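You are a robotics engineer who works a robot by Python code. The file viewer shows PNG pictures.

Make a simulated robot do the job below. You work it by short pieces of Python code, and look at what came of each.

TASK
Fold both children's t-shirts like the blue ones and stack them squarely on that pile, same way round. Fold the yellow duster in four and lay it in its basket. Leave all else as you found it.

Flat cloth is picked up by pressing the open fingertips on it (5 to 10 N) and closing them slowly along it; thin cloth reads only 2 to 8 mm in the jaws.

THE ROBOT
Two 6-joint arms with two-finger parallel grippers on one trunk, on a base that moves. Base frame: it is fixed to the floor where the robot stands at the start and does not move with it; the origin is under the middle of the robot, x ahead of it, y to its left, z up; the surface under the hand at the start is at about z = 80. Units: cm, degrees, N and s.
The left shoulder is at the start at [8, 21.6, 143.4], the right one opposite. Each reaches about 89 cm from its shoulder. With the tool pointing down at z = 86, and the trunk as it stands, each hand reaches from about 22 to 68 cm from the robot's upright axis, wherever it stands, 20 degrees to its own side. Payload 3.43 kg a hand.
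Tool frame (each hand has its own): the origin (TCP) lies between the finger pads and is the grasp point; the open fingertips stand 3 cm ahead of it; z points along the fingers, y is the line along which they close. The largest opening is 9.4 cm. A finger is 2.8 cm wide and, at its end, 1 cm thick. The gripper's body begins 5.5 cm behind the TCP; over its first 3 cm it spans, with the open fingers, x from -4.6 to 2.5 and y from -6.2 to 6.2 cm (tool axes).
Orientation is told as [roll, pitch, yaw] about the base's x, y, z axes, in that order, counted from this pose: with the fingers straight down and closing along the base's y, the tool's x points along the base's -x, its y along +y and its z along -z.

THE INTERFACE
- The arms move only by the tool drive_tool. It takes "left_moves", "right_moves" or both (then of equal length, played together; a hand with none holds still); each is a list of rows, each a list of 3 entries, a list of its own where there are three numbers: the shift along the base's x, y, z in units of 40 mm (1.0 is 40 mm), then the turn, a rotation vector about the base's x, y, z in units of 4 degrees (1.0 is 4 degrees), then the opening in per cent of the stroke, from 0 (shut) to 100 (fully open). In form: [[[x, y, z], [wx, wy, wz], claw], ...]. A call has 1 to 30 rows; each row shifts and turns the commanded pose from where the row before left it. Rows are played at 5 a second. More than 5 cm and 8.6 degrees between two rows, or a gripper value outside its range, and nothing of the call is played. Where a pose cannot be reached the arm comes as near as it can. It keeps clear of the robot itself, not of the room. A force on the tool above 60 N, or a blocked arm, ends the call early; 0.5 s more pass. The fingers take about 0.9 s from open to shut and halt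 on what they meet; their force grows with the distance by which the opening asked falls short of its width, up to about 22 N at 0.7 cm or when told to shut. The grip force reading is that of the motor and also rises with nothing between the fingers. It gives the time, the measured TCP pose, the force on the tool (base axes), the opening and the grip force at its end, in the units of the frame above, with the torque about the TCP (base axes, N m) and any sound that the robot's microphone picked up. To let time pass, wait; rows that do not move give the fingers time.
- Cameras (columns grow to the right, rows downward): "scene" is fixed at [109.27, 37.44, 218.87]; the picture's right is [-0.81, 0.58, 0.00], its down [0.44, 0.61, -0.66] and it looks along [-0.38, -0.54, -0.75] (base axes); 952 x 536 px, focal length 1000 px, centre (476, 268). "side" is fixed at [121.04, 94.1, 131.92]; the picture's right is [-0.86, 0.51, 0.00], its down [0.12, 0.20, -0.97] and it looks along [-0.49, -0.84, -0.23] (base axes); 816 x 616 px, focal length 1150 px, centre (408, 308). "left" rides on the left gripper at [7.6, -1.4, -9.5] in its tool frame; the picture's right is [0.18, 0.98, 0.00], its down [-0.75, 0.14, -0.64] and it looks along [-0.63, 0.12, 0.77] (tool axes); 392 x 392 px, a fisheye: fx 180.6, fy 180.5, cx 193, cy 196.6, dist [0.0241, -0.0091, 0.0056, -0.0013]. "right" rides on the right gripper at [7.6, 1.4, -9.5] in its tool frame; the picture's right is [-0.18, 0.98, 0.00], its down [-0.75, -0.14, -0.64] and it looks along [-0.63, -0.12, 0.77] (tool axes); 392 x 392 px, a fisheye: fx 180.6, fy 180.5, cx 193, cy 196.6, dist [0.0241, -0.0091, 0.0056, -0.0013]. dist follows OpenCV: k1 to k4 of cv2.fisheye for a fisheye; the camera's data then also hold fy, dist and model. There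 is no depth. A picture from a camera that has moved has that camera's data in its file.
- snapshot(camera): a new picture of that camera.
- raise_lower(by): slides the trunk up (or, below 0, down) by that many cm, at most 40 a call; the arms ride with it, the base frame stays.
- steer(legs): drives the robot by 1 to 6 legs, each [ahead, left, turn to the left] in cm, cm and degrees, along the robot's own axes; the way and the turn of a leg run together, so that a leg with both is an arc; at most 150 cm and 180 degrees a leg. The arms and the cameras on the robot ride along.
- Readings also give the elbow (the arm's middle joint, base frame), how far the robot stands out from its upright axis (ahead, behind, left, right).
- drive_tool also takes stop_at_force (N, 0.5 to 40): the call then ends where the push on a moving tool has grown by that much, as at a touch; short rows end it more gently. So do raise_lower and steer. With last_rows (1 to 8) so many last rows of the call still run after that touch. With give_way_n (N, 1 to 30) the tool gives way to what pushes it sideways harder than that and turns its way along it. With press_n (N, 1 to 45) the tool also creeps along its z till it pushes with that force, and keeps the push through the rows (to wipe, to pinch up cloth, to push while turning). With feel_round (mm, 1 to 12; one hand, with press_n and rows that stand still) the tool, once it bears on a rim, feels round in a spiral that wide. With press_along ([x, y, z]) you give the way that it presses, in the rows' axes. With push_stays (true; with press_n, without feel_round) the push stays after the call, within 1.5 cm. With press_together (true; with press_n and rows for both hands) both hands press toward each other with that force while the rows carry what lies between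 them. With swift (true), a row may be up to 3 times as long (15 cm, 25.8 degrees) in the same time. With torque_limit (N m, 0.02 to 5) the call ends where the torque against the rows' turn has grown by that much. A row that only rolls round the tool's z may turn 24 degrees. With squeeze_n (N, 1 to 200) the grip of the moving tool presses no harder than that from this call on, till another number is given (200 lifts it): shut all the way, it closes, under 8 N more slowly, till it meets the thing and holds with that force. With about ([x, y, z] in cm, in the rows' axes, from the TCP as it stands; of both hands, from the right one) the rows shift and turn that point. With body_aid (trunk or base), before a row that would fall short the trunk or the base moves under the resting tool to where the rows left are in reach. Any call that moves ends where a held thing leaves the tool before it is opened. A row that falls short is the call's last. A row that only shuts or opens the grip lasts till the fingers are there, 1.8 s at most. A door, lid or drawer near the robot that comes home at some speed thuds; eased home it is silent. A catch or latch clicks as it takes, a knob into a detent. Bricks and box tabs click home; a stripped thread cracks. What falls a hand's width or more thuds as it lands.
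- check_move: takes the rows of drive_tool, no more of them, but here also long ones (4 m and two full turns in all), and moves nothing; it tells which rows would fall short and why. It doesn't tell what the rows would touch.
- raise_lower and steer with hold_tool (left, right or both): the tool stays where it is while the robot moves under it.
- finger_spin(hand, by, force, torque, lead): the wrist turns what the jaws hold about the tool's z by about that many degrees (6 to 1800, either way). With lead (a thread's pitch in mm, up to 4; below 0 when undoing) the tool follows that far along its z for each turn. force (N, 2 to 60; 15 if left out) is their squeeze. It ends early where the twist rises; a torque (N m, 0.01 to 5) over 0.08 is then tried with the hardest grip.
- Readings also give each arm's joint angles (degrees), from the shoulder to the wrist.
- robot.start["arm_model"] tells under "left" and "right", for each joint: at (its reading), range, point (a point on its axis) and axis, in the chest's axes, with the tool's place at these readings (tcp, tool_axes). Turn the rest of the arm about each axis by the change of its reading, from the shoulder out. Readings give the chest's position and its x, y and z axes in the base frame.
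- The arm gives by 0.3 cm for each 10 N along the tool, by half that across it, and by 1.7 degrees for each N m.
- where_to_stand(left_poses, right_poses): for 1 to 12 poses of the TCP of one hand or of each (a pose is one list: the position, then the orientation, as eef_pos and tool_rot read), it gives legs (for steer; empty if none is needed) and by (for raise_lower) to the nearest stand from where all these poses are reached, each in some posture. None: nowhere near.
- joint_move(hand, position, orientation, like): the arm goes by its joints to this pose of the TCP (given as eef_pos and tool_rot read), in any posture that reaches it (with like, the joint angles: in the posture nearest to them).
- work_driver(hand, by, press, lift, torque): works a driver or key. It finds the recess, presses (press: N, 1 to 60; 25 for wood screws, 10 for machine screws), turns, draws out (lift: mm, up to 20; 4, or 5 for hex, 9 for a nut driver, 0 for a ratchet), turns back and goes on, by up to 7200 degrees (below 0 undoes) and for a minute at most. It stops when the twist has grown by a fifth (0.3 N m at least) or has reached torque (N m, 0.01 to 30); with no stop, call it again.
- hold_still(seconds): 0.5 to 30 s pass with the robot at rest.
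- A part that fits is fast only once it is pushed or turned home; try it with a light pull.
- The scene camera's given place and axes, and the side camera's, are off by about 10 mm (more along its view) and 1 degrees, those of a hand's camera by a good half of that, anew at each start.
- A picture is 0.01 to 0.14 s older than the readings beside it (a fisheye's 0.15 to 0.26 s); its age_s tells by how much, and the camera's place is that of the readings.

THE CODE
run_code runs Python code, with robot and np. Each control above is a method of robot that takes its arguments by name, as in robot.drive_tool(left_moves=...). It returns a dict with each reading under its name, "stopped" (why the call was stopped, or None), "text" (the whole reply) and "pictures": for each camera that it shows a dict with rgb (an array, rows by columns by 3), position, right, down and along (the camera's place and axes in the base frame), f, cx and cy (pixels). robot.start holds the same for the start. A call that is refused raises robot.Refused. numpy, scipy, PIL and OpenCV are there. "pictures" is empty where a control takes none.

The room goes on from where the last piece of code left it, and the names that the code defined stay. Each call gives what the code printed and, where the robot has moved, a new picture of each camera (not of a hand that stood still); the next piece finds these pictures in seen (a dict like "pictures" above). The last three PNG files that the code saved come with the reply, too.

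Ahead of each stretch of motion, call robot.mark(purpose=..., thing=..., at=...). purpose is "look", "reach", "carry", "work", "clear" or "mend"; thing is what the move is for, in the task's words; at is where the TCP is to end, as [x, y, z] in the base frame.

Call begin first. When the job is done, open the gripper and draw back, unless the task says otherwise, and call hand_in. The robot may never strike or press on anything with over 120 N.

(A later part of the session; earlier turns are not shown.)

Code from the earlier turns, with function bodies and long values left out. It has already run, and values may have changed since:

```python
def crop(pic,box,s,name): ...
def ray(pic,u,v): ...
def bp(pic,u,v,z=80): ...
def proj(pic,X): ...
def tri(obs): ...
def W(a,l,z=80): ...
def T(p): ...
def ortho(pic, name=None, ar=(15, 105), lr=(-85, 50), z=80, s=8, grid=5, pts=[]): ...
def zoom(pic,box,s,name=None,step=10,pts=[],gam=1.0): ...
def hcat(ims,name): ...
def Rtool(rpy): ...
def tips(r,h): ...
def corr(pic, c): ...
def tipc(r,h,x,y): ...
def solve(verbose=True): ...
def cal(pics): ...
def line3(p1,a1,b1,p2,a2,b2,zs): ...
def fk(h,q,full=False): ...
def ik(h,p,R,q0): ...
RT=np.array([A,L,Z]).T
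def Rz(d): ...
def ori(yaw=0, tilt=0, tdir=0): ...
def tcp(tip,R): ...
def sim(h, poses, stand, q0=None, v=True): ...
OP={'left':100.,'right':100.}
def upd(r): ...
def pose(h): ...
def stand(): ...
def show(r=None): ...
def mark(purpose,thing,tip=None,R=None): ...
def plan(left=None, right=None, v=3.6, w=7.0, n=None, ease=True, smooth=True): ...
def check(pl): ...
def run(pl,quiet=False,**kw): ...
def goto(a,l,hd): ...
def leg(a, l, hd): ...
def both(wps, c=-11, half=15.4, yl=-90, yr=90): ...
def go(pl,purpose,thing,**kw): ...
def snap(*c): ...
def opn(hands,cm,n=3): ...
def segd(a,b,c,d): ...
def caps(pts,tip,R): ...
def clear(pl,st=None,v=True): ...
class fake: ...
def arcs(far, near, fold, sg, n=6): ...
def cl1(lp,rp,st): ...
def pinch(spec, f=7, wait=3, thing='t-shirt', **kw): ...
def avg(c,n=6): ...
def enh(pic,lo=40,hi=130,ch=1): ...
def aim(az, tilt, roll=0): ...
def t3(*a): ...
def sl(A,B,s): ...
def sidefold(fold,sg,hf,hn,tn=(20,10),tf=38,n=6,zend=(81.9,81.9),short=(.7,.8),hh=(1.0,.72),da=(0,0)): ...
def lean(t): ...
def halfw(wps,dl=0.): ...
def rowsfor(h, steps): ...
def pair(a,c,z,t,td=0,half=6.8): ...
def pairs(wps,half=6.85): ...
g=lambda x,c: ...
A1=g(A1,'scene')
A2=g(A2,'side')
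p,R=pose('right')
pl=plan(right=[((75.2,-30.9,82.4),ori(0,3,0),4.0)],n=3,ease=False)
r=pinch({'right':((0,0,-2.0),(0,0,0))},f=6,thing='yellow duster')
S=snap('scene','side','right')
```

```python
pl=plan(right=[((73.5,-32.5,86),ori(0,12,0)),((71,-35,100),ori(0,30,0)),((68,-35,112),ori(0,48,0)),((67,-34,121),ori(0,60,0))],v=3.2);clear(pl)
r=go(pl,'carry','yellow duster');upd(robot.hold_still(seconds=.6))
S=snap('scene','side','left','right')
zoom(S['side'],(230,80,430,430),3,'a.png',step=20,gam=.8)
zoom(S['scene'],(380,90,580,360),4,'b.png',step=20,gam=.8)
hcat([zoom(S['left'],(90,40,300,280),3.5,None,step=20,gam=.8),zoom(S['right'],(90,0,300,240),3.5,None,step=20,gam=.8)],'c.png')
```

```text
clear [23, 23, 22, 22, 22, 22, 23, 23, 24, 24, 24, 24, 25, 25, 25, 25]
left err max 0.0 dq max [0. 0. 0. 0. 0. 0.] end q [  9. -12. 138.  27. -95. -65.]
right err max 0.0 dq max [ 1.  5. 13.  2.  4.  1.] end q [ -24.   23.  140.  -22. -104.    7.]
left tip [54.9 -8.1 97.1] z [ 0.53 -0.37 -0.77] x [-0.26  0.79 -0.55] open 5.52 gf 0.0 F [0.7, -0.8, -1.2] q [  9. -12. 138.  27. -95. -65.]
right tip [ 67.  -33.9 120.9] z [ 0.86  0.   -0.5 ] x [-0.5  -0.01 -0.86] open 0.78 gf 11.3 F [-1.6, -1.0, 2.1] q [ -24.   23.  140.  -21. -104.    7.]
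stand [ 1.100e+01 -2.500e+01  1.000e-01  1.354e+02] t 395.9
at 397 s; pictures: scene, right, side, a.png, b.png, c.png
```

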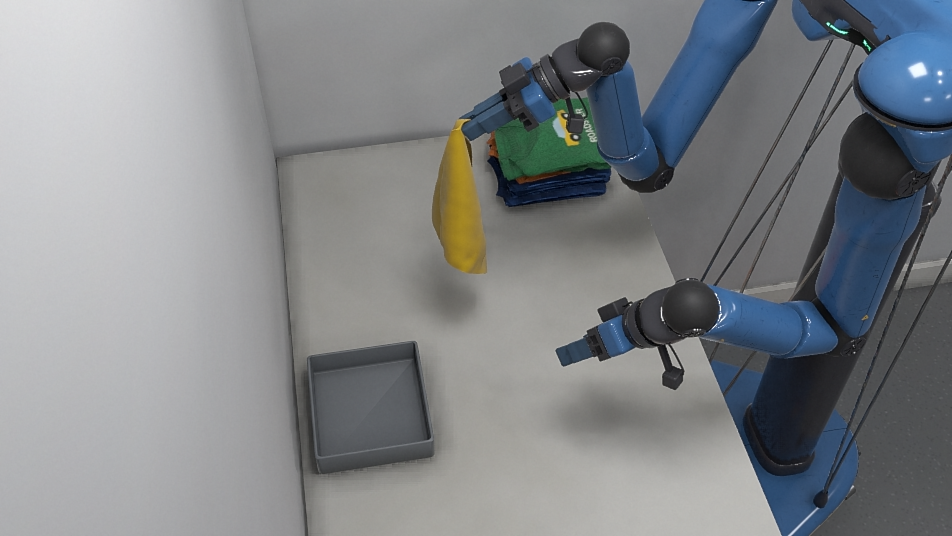

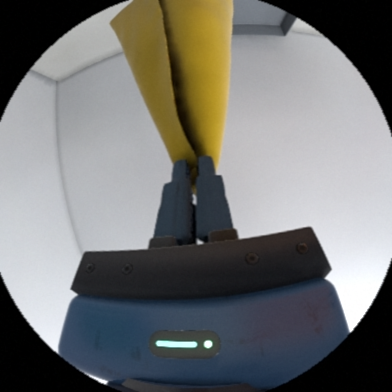

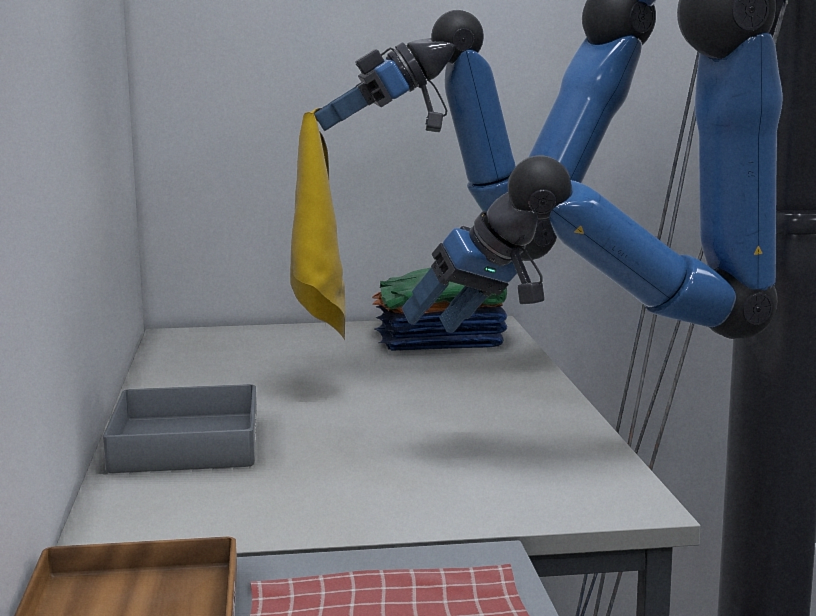

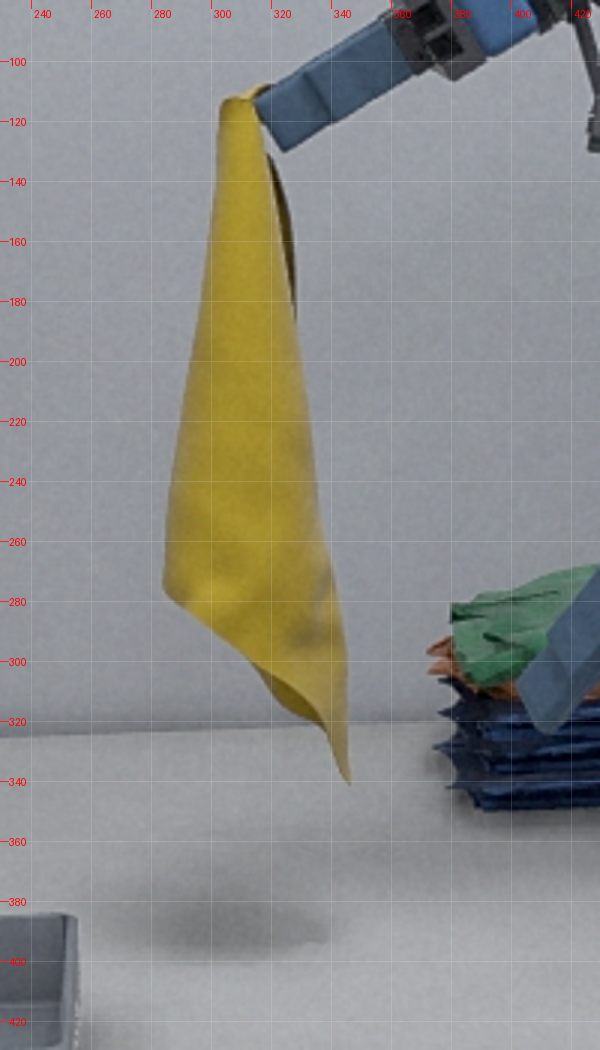

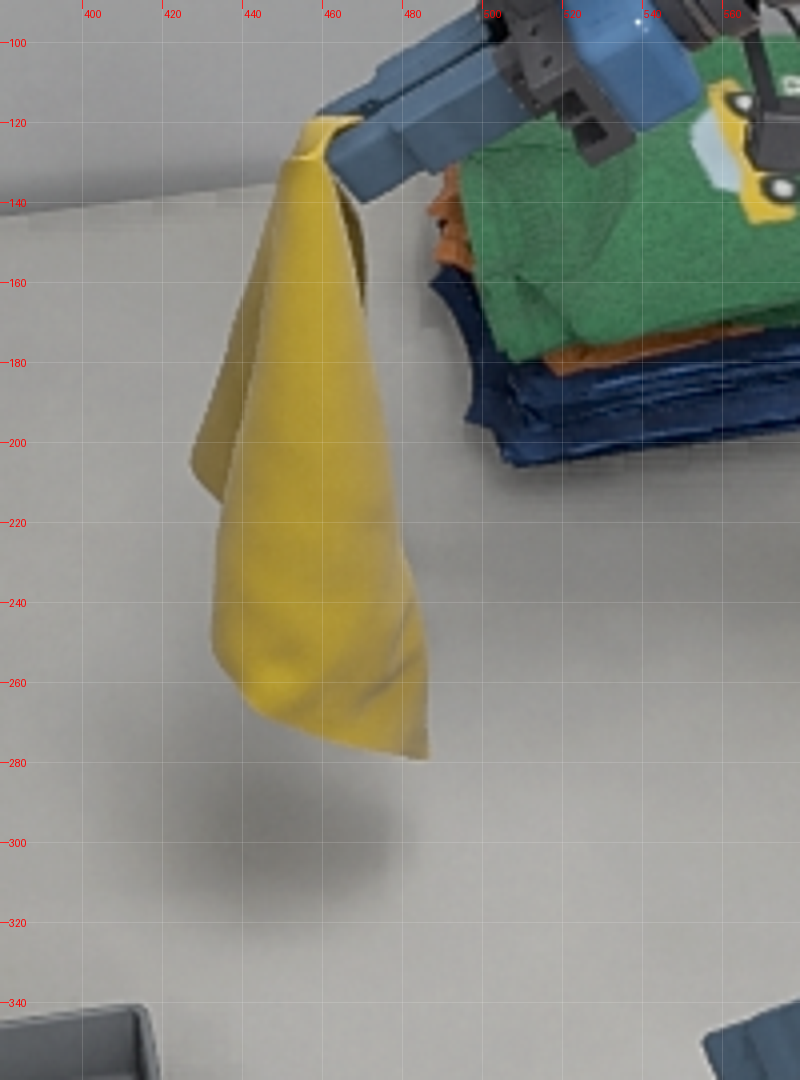

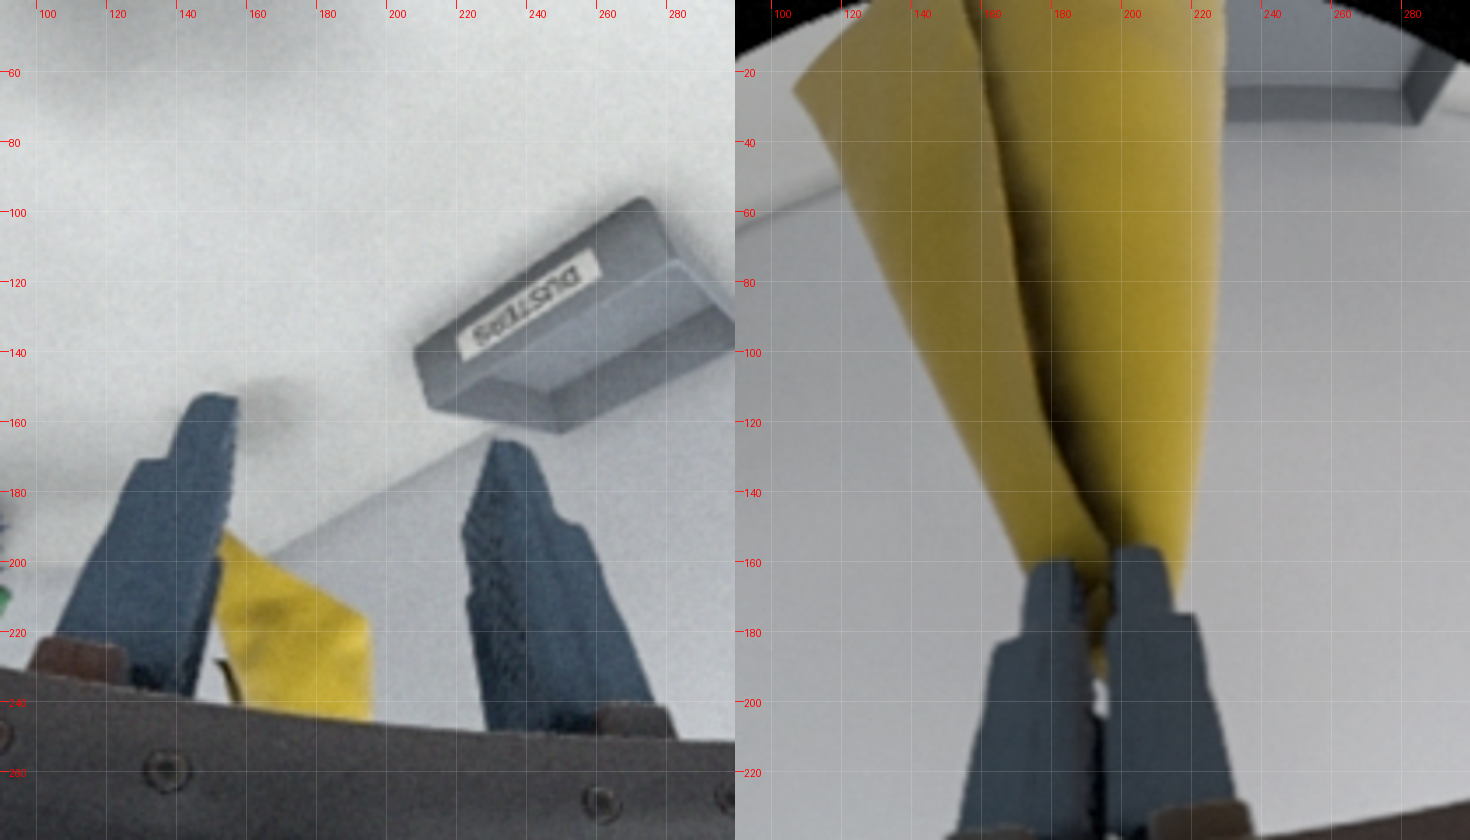

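```python
for c in('scene','side','left','right'):
    x=avg(c,6);S[c]=x if isinstance(x,dict) else dict(S[c],rgb=x)
print('lowest',t3((S['side'],346,341),(S['scene'],486,279),(S['left'],154,191)))
print('left bulge',t3((S['side'],284,277),(S['left'],194,217)),t3((S['side'],284,277),(S['scene'],433,252)))
print('right corner',t3((S['right'],106,25),(S['scene'],427,205)))
def epi(c1,u,v,c2,zs):
    o=[]
    for z in zs:
        p=bp(S[c1],u,v,z);o.append((T(p).round(1).tolist(),np.round(proj(S[c2],p)).tolist()))
    return o
for x in epi('right',106,25,'side',[96,98,100,102,104,106]):print(x)
for x in epi('left',152,231,'side',[96,97,98,99,100]):print(x)
zoom(S['side'],(270,95,370,350),4.4,'a.png',step=20,gam=1.2)
zoom(S['scene'],(415,105,505,290),6,'b.png',step=10,gam=1.2)
hcat([zoom(S['left'],(130,175,215,255),8,None,step=10,gam=1.2),zoom(S['right'],(90,0,250,180),4.5,None,step=20,gam=.8)],'c.png')
```

```text
lowest (array([ 64. , -30.2,  90. ]), ([array([-1.3, -7.6]), array([0.2, 0.1]), array([-0.8, -5.2])],))
left bulge (array([ 72.7, -29.5,  98.3]), ([array([-0.1,  3.8]), array([0.1, 2.3])],)) (array([ 72.7, -30.2,  98.7]), ([array([-0.7,  0.2]), array([ 0.7, -0.2])],))
right corner (array([ 72. , -43.5,  96.4]), ([array([ 0.7, -1.4]), array([-0.7, -1.3])],))
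([72.5, -44.0, 96.0], [284.0, 277.0])
([70.9, -43.1, 98.0], [294.0, 265.0])
([69.3, -42.2, 100.0], [304.0, 253.0])
([67.7, -41.2, 102.0], [315.0, 241.0])
([66.0, -40.3, 104.0], [325.0, 229.0])
([64.4, -39.4, 106.0], [336.0, 216.0])
([85.5, -76.1, 96.0], [209.0, 244.0])
([78.6, -62.6, 97.0], [246.0, 250.0])
([71.7, -49.2, 98.0], [288.0, 258.0])
([64.8, -35.8, 99.0], [336.0, 266.0])
([57.9, -22.4, 100.0], [391.0, 276.0])
at 402 s; pictures: a.png, b.png, c.png
```

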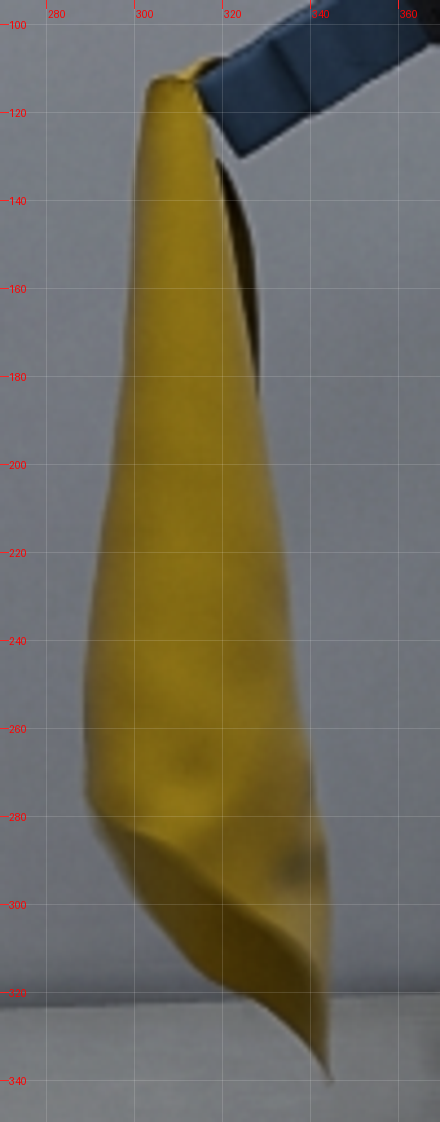

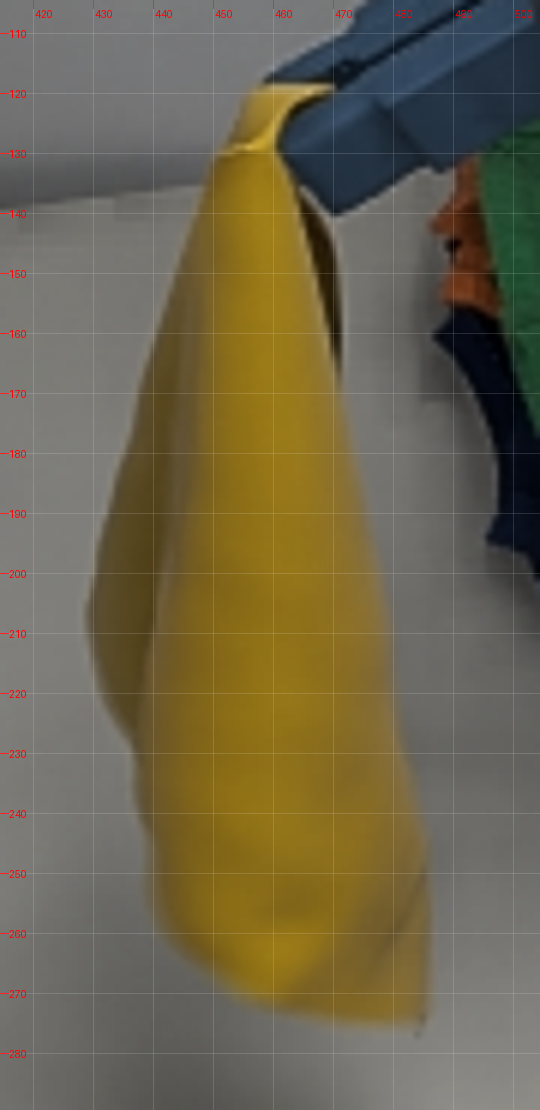

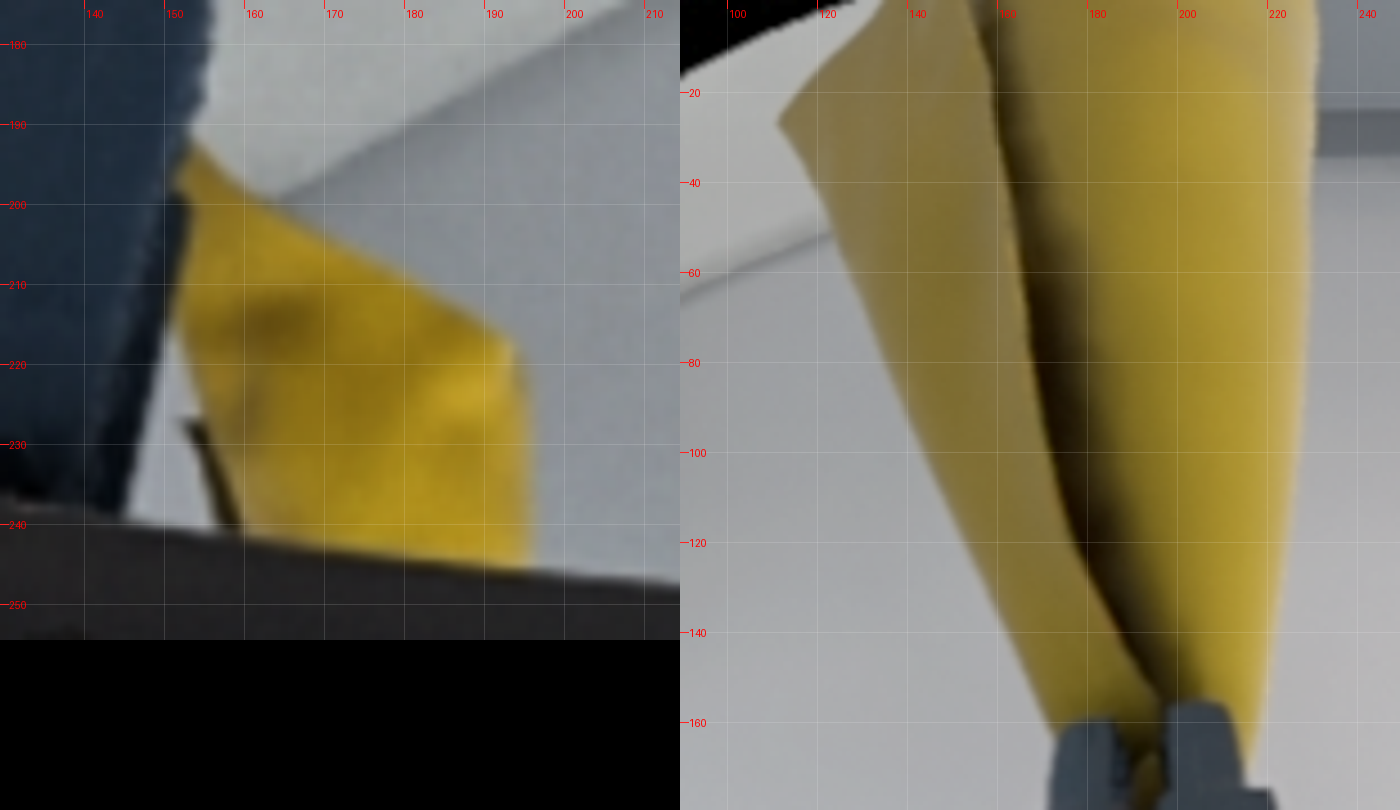

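```python
upd(robot.hold_still(seconds=2))
S=snap('scene','side','left','right')
zoom(S['side'],(260,95,380,420),3.4,'a.png',step=20,gam=1.0)
zoom(S['scene'],(405,105,515,330),5,'b.png',step=10,gam=1.0)
hcat([zoom(S['left'],(130,145,215,255),7,None,step=10,gam=1.0),zoom(S['right'],(90,0,250,180),4.5,None,step=20,gam=.8)],'c.png')
```

```text
at 404 s; pictures: scene, side, a.png, b.png, c.png
```

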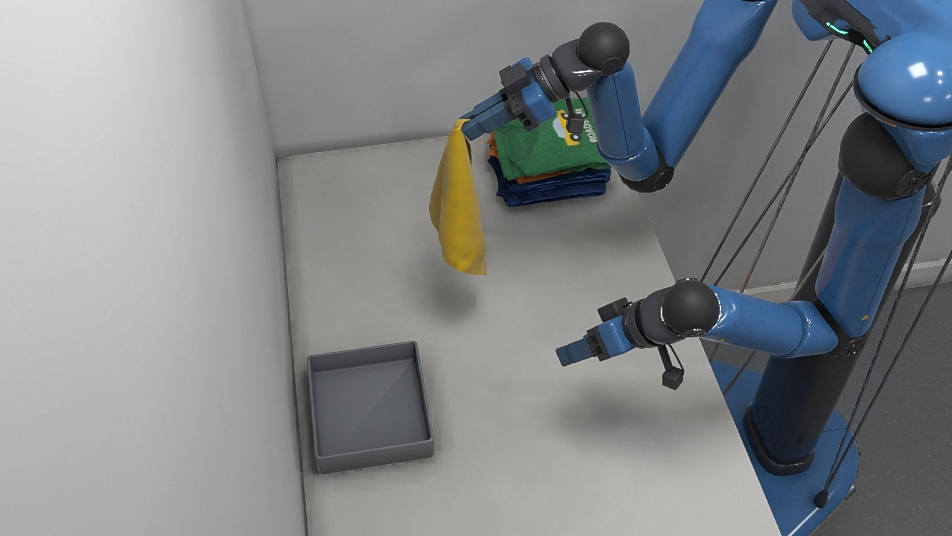

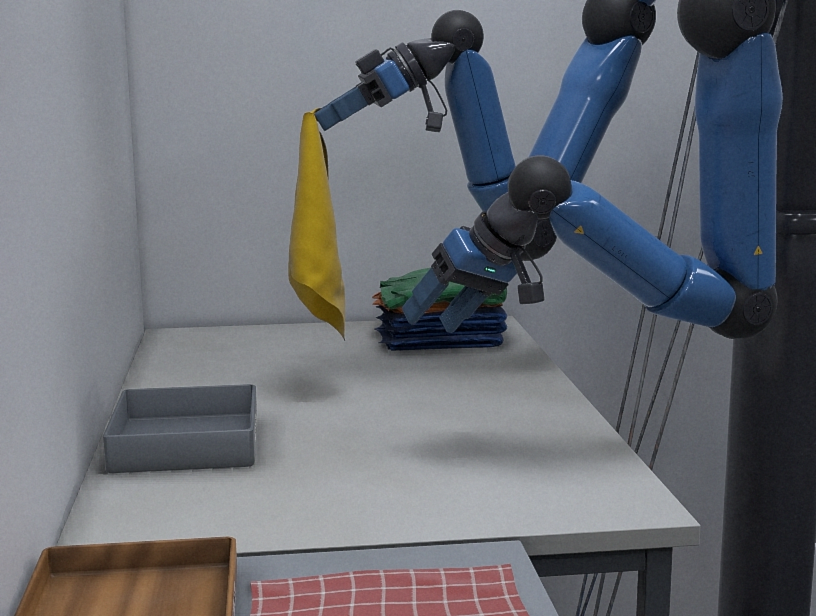

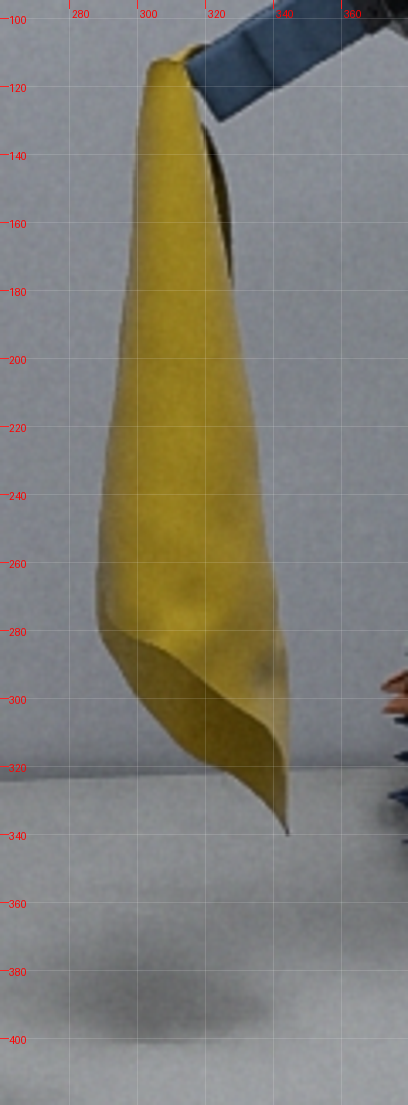

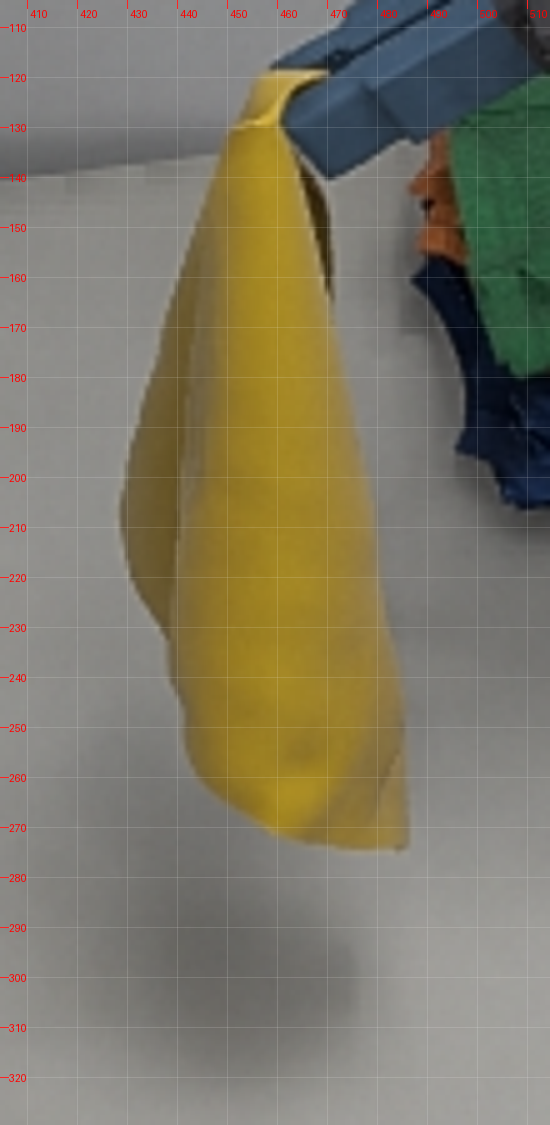

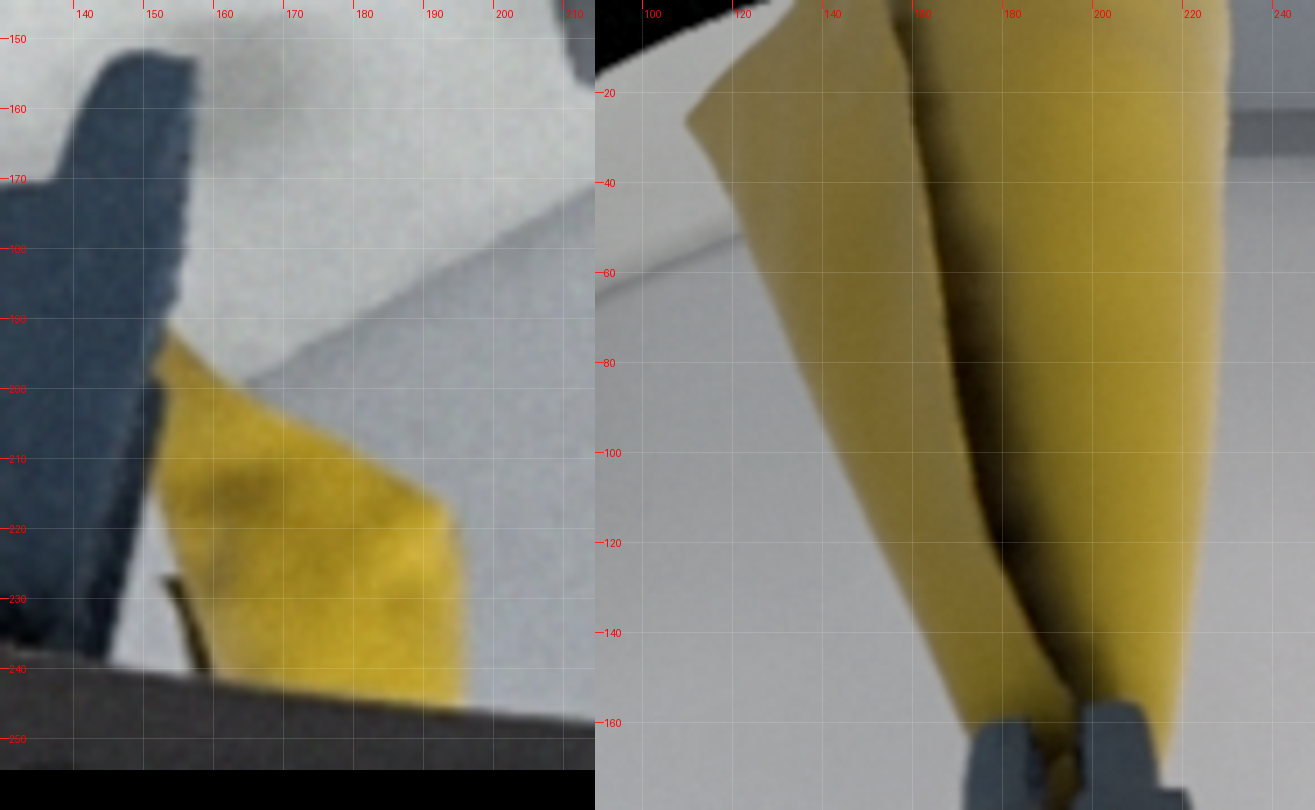

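```python
for z in(97.6,98,98.3,98.6,99):
    p=bp(S['left'],153,227,z);print(T(p).round(1),np.round(proj(S['right'],p)),np.round(proj(S['side'],p)),np.round(proj(S['scene'],p)))
for (u,v),(su,sv) in[((178,120),(328,160)),((186,138),(325,143))]:print(t3((S['right'],u,v),(S['side'],su,sv)))
print('lowest',t3((S['side'],344,340),(S['scene'],486,275)))
Rl=aim(-35,65,0)
pl=plan(left=[((57.5,-30,101.5),Rl,4.0)]);clear(pl);check(pl)
```

```text
[ 68.  -41.   97.6] [110.   5.] [313. 269.] [451. 206.]
[ 65.8 -36.9  98. ] [135. -16.] [329. 271.] [468. 220.]
[ 64.2 -33.9  98.3] [159. -33.] [340. 273.] [481. 230.]
[ 62.6 -30.8  98.6] [187. -49.] [353. 275.] [494. 241.]
[ 60.5 -26.8  99. ] [231. -66.] [370. 277.] [512. 256.]
(array([ 65.9, -34.5, 115.8]), ([array([ -0.8, -11.4]), array([-1.6, -5.8])],))
(array([ 66.1, -34.2, 117.8]), ([array([-0.4, -4.6]), array([-0.4, -2.3])],))
lowest (array([ 63.8, -32.4,  88.4]), ([array([ 1.4, -0.2]), array([-1.1,  0.2])],))
clear [25, 24, 21, 19, 16, 13, 10, 8, 7]
left err max 0.0 dq max [ 7.  1.  2.  6.  7. 11.] end q [-34. -12. 131.   1. -54.  -1.]
right err max 0.0 dq max [0. 0. 0. 0. 0. 0.] end q [ -24.   23.  140.  -21. -104.    7.]
8 rows: every row is in reach
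at 404 s; pictures: scene, side
```

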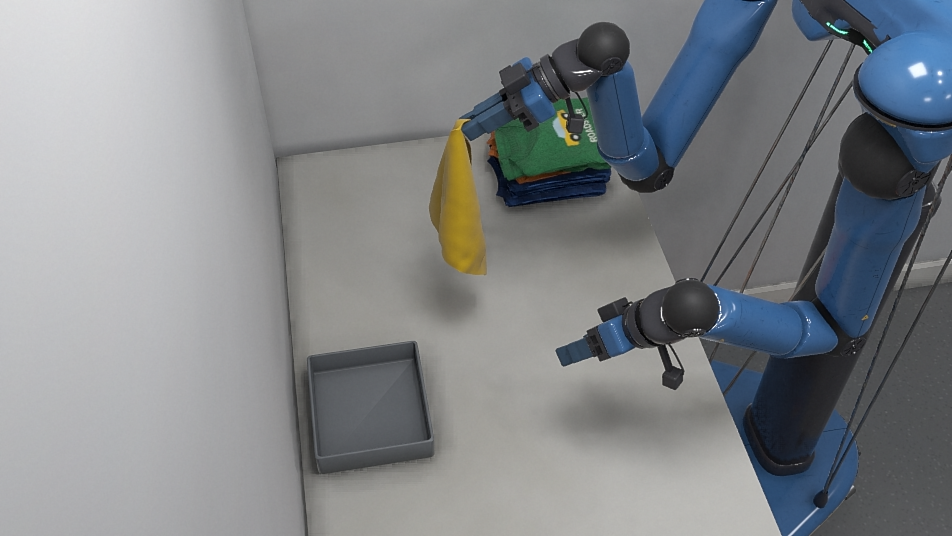

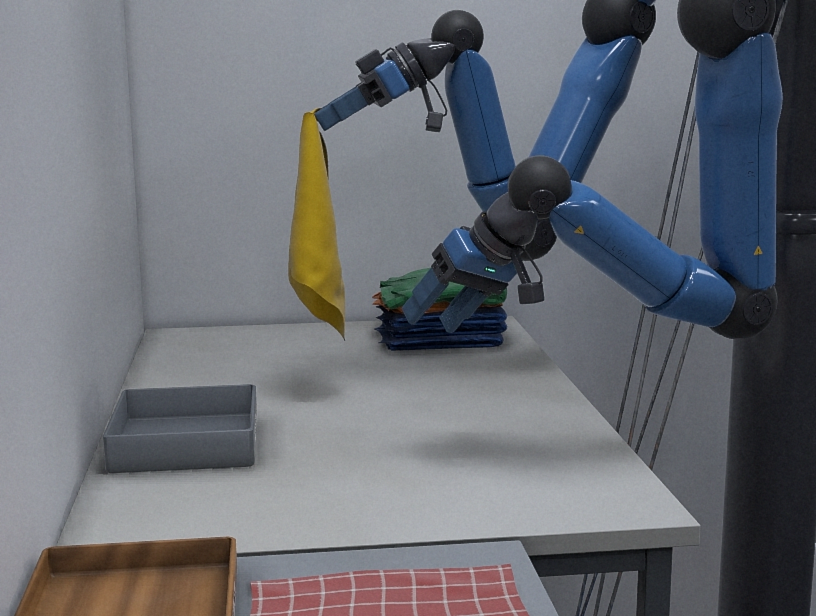

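```python
S0=S
r=go(pl,'reach','yellow duster')
S=snap('scene','side','left','right')
zoom(S['left'],(110,40,290,250),5,'a.png',step=10,gam=1.0)
zoom(S['side'],(260,180,440,360),5,'b.png',step=20,gam=1.0)
```

```text
left tip [ 57.5 -30.  101.5] z [ 0.74 -0.52 -0.42] x [-0.35  0.24 -0.91] open 4.0 gf 0.0 F [0.1, 1.4, 0.3] q [-34. -12. 131.   1. -54.  -1.]
right tip [ 67.  -34.  120.8] z [ 0.86  0.   -0.5 ] x [-0.5  -0.01 -0.86] open 0.78 gf 10.8 F [-1.6, -1.0, 2.2] q [ -24.   23.  140.  -21. -104.    7.]
stand [ 1.100e+01 -2.500e+01  1.000e-01  1.354e+02] t 405.9
at 406 s; pictures: scene, left, side, a.png, b.png
```

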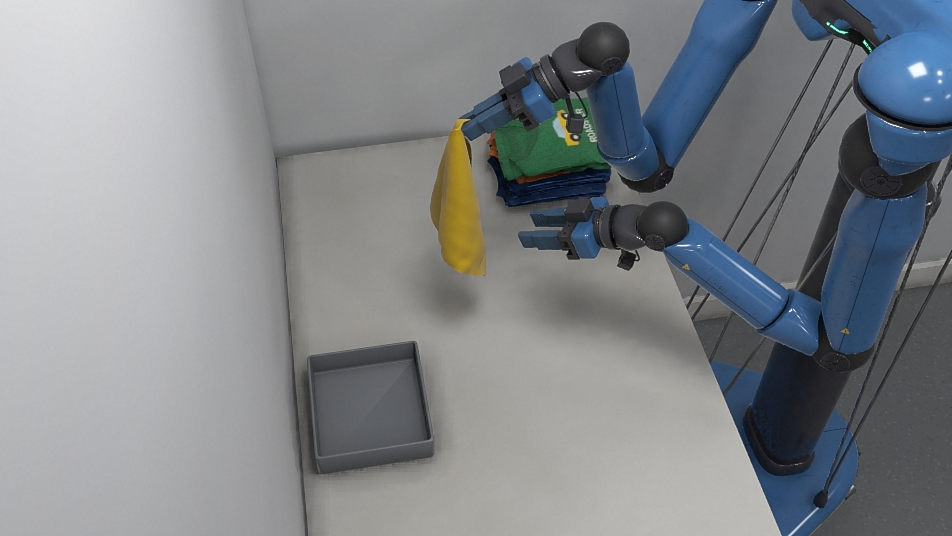

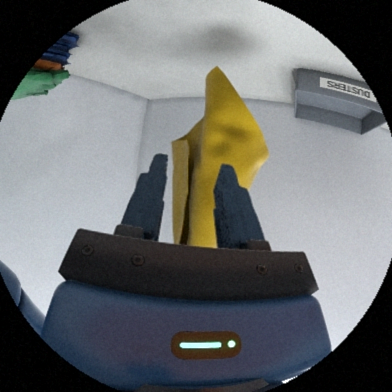

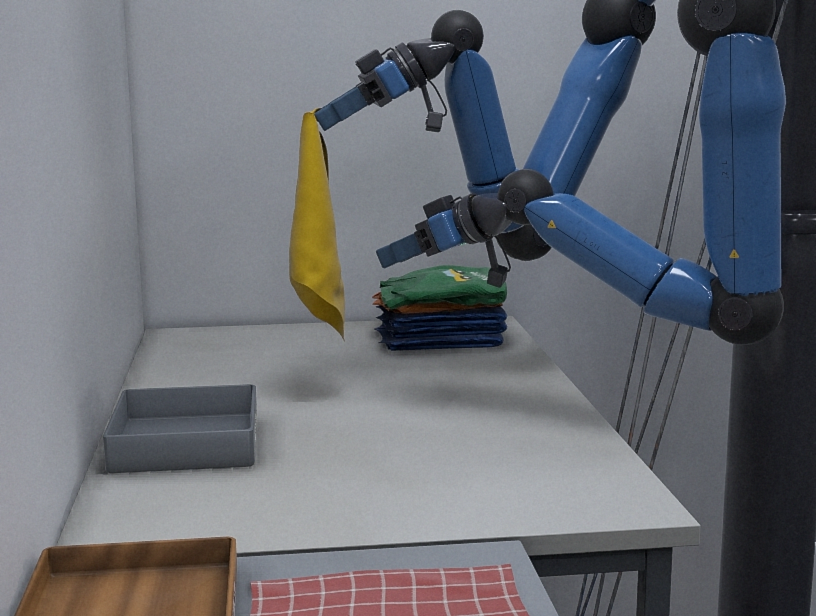

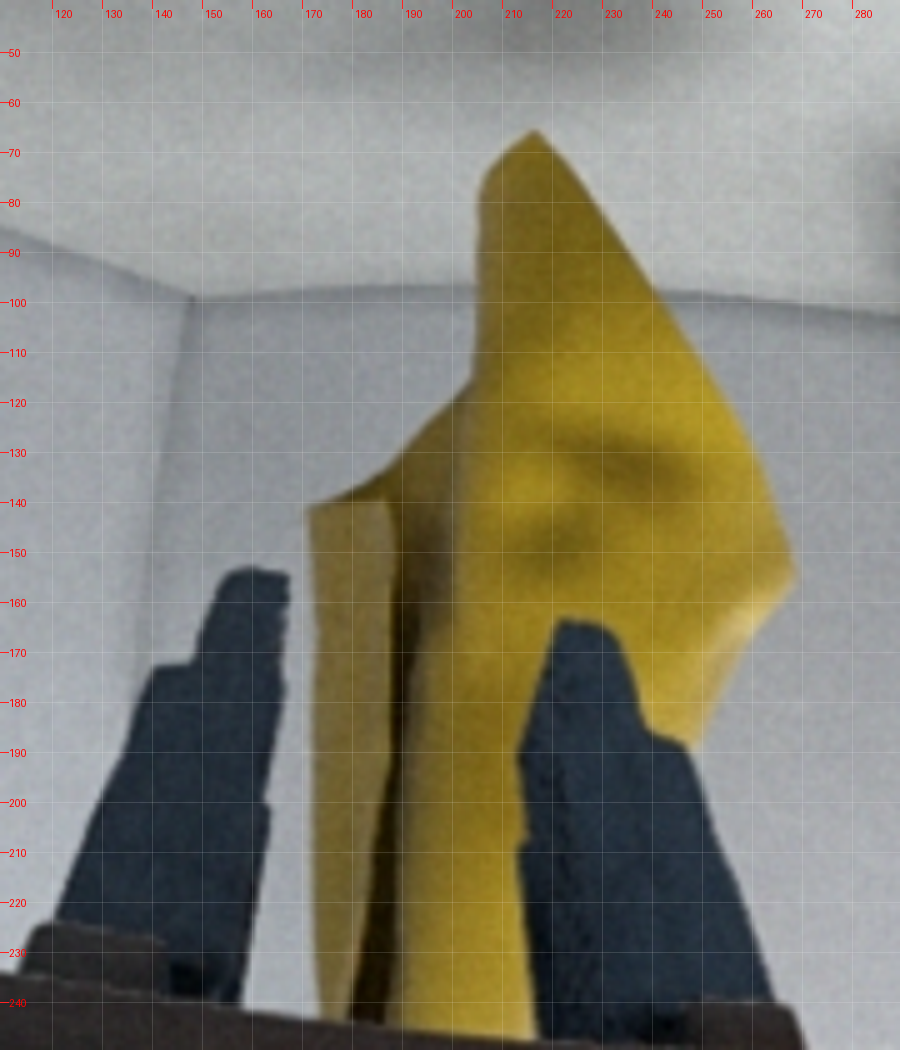

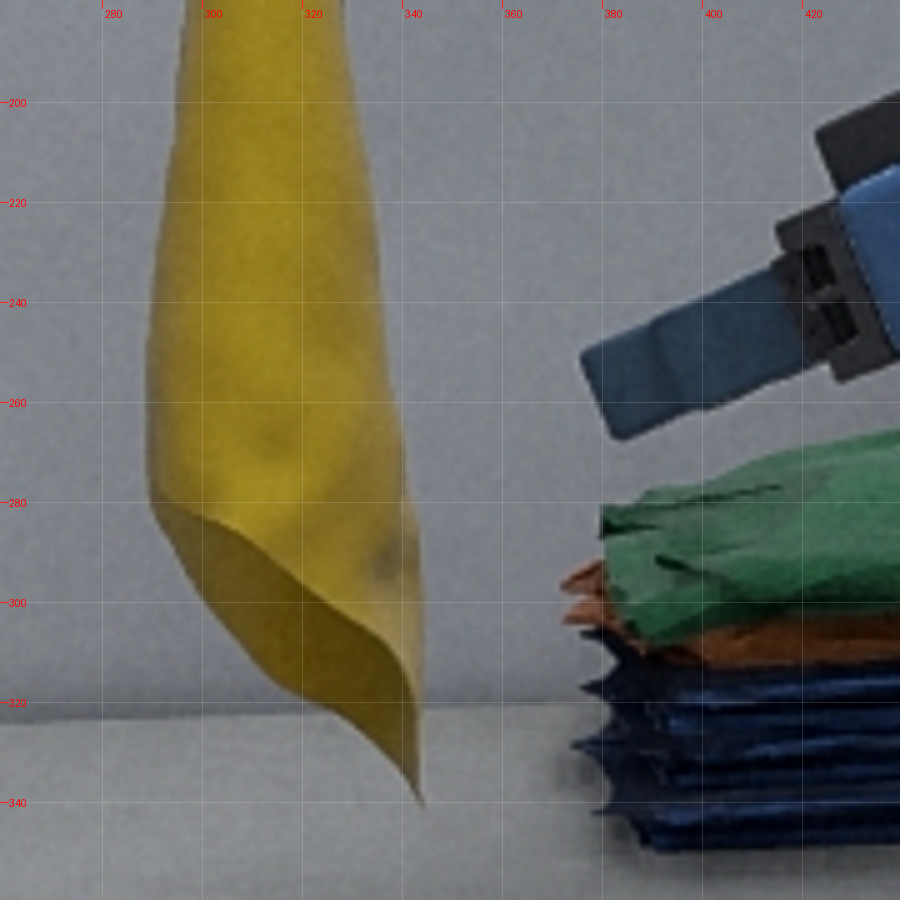

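```python
print('B',t3((S['left'],186.5,139.5),(S0['left'],153,227)))
print('edge',t3((S['left'],188,175),(S0['left'],158,239)))
print('lobe',t3((S['left'],171,141),(S['right'],110,26)))
print('D',t3((S['left'],216.5,66),(S['side'],344,340)))
B=T(tri([(S['left'],186.5,139.5),(S0['left'],153,227)])[0])
cp=T(S['left']['position']);print(cp.round(1))
for u,v in[(201,145),(196,165),(171,150)]:
    d=T(ray(S['left'],u,v)) if True else None
    print(u,v,(cp+d*np.linalg.norm(B-cp)/np.linalg.norm(d)).round(1))
```

```text
B (array([ 65.5, -36.3,  98.2]), ([array([ 0.3, -1.2]), array([0.1, 0.7])],))
edge (array([ 64.9, -34.5, 102. ]), ([array([ 3.1, -6.7]), array([-0.3,  4.2])],))
lobe (array([ 70.7, -42.6,  98.7]), ([array([1.4, 0.5]), array([-1.8, -0.3])],))
D (array([ 64. , -33. ,  88.4]), ([array([ 0.3, -1.2]), array([-0.4, -1. ])],))
[ 45.1 -22.9  99.8]
201 145 [ 66.6 -34.6  98.8]
196 165 [ 66.4 -34.7 101.6]
171 150 [ 64.5 -37.8 100.1]
at 406 s; pictures: none, as the robot has not moved
```

```python
az=-42;u=Rz(az)@[1,0,0];nl=Rz(az)@[0,1,0];Rl=aim(az,68,0)
gp=B+2.4*u-.75*nl;gp[2]=99.5
pl=plan(left=[(gp-5.5*Rl[:,2],Rl,3.4),(gp,Rl,3.4)],v=1.8);clear(pl)
r=go(pl,'reach','yellow duster')
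S=snap('scene','side','left','right')
zoom(S['left'],(110,60,290,250),5,'a.png',step=10,gam=.9)
zoom(S['right'],(60,0,260,180),4.5,'b.png',step=20,gam=.8)
```

```text
clear [7, 7, 7, 8, 8, 8, 8, 9, 9, 9]
left err max 0.0 dq max [1. 2. 4. 3. 2. 3.] end q [-33.   5. 107.  12. -45. -12.]
right err max 0.0 dq max [0. 0. 0. 0. 0. 0.] end q [ -24.   23.  140.  -21. -104.    7.]
left tip [ 66.8 -38.5  99.4] z [ 0.69 -0.62 -0.38] x [-0.28  0.25 -0.93] open 3.41 gf 0.0 F [0.4, 2.8, -1.2] q [-33.   5. 107.  11. -45. -11.]
right tip [ 67.  -34.  120.8] z [ 0.86  0.   -0.5 ] x [-0.5  -0.01 -0.86] open 0.78 gf 11.0 F [-1.6, -1.2, 2.2] q [ -24.   23.  140.  -21. -104.    7.]
stand [ 1.100e+01 -2.500e+01  1.000e-01  1.354e+02] t 408.1
at 408 s; pictures: scene, left, side, a.png, b.png
```

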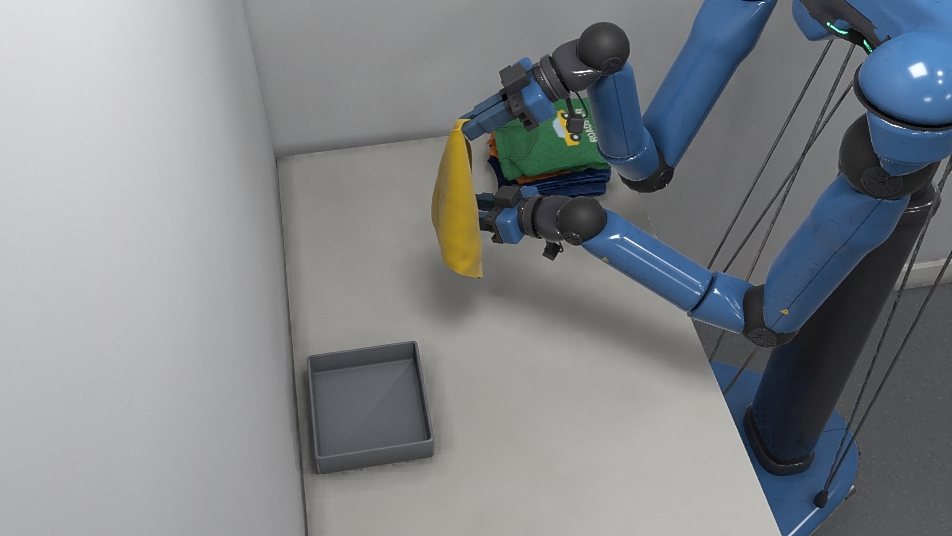

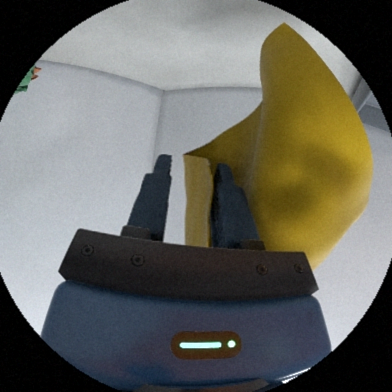

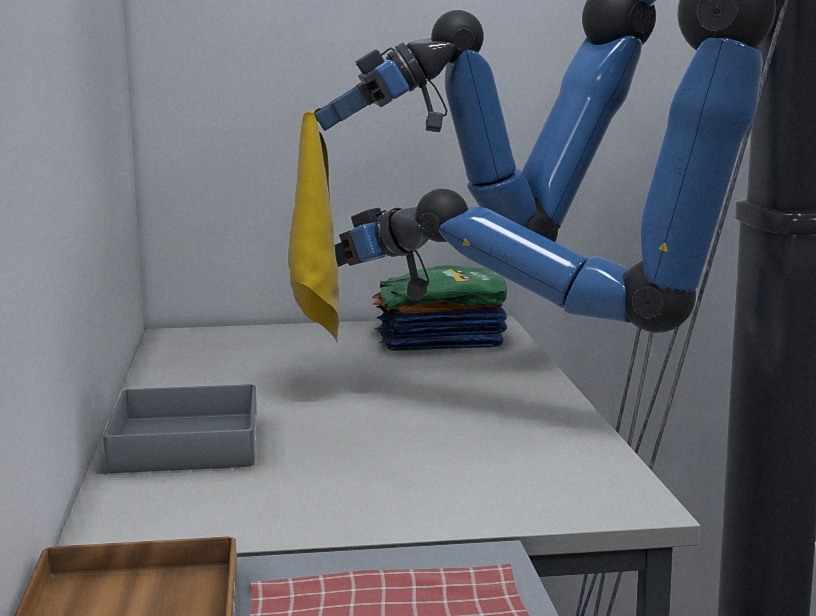

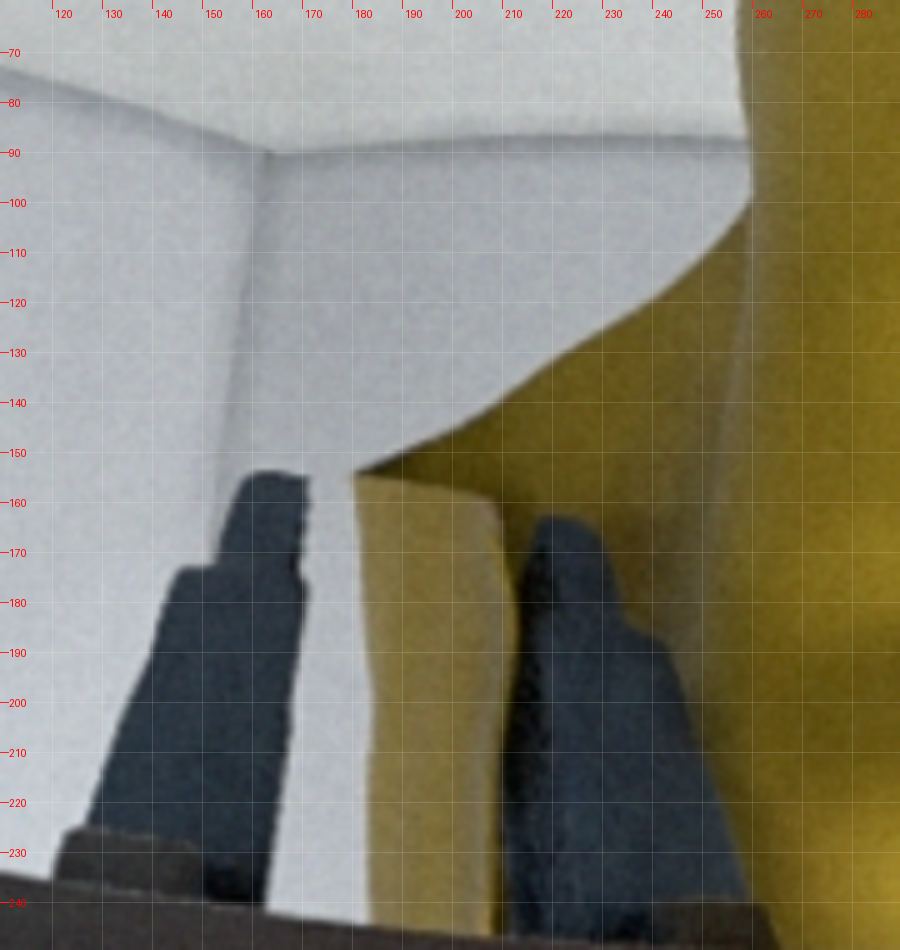

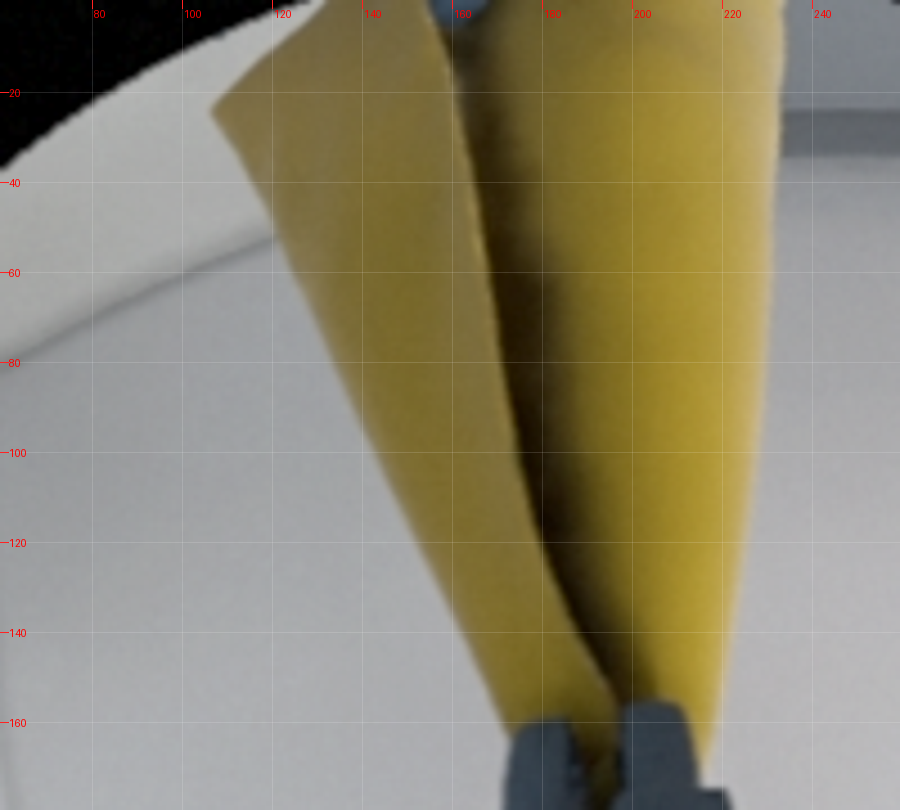

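```python
p,R=pose('left');mark('reach','yellow duster',p,R)
o=OP['left'];d=list(map(float,RT@(R[:,1]*.9)/4/4))
r=upd(robot.drive_tool(left_moves=[[d,[0,0,0],float(o*(1-(i+1)/4))] for i in range(4)]+[[[0,0,0],[0,0,0],0.]]*2));OP['left']=0.;show(r)
pL,RL=pose('left');pR,RR=pose('right');RFl=ori(-90,35);RFr=ori(-100,35)
wl=[((62.5,-32.5,100.8),sl(RL,RFl,.2)),((62,-24,103),sl(RL,RFl,.5)),((64.5,-17,106),sl(RL,RFl,.8)),((67,-14.2,108),RFl)]
wr=[((67,-34.3,120),sl(RR,RFr,.2)),((67,-35,118),sl(RR,RFr,.5)),((67,-35.5,113),sl(RR,RFr,.8)),((67,-35.8,108),RFr)]
pl=plan(left=wl,right=wr,v=3,w=6.5);clear(pl);check(pl)
print(np.linalg.norm(pl['left']['tips']-pl['right']['tips'],axis=1).round(1))
```

```text
left tip [ 67.4 -37.8  99.5] z [ 0.69 -0.62 -0.38] x [-0.28  0.25 -0.93] open 0.65 gf 22.3 F [-1.0, 0.5, -0.7] q [-32.   5. 107.  13. -46. -13.]
right tip [ 67.  -34.  120.8] z [ 0.86  0.   -0.5 ] x [-0.5  -0.01 -0.86] open 0.78 gf 11.5 F [-1.6, -1.1, 2.2] q [ -24.   23.  140.  -21. -104.    7.]
stand [ 1.100e+01 -2.500e+01  1.000e-01  1.354e+02] t 409.9
clear [9, 9, 8, 8, 7, 7, 6, 6, 6, 6, 6, 6, 6, 6, 6, 6, 7, 7, 7]
left err max 0.0 dq max [2. 2. 5. 3. 6. 5.] end q [ -17.   20.  127.  -11. -113.  -80.]
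right err max 0.8 dq max [1. 1. 1. 2. 1. 7.] end q [ -17.   20.  127.  -11. -113.  110.]
18 rows: right hand would fall short: row 10 (row 10: joint 5 at its end (1 is at the shoulder); short by 0.2 cm and 3.0 degrees; another posture of the arm reaches the last pose; with body_aid the robot looks for a place from which the rows are in reach)
[21.7 21.3 20.7 20.3 19.8 19.4 19.2 19.1 19.2 19.3 19.3 19.3 19.4 19.6
 19.9 20.3 20.8 21.3 21.6]
at 410 s; pictures: scene, left, side
```

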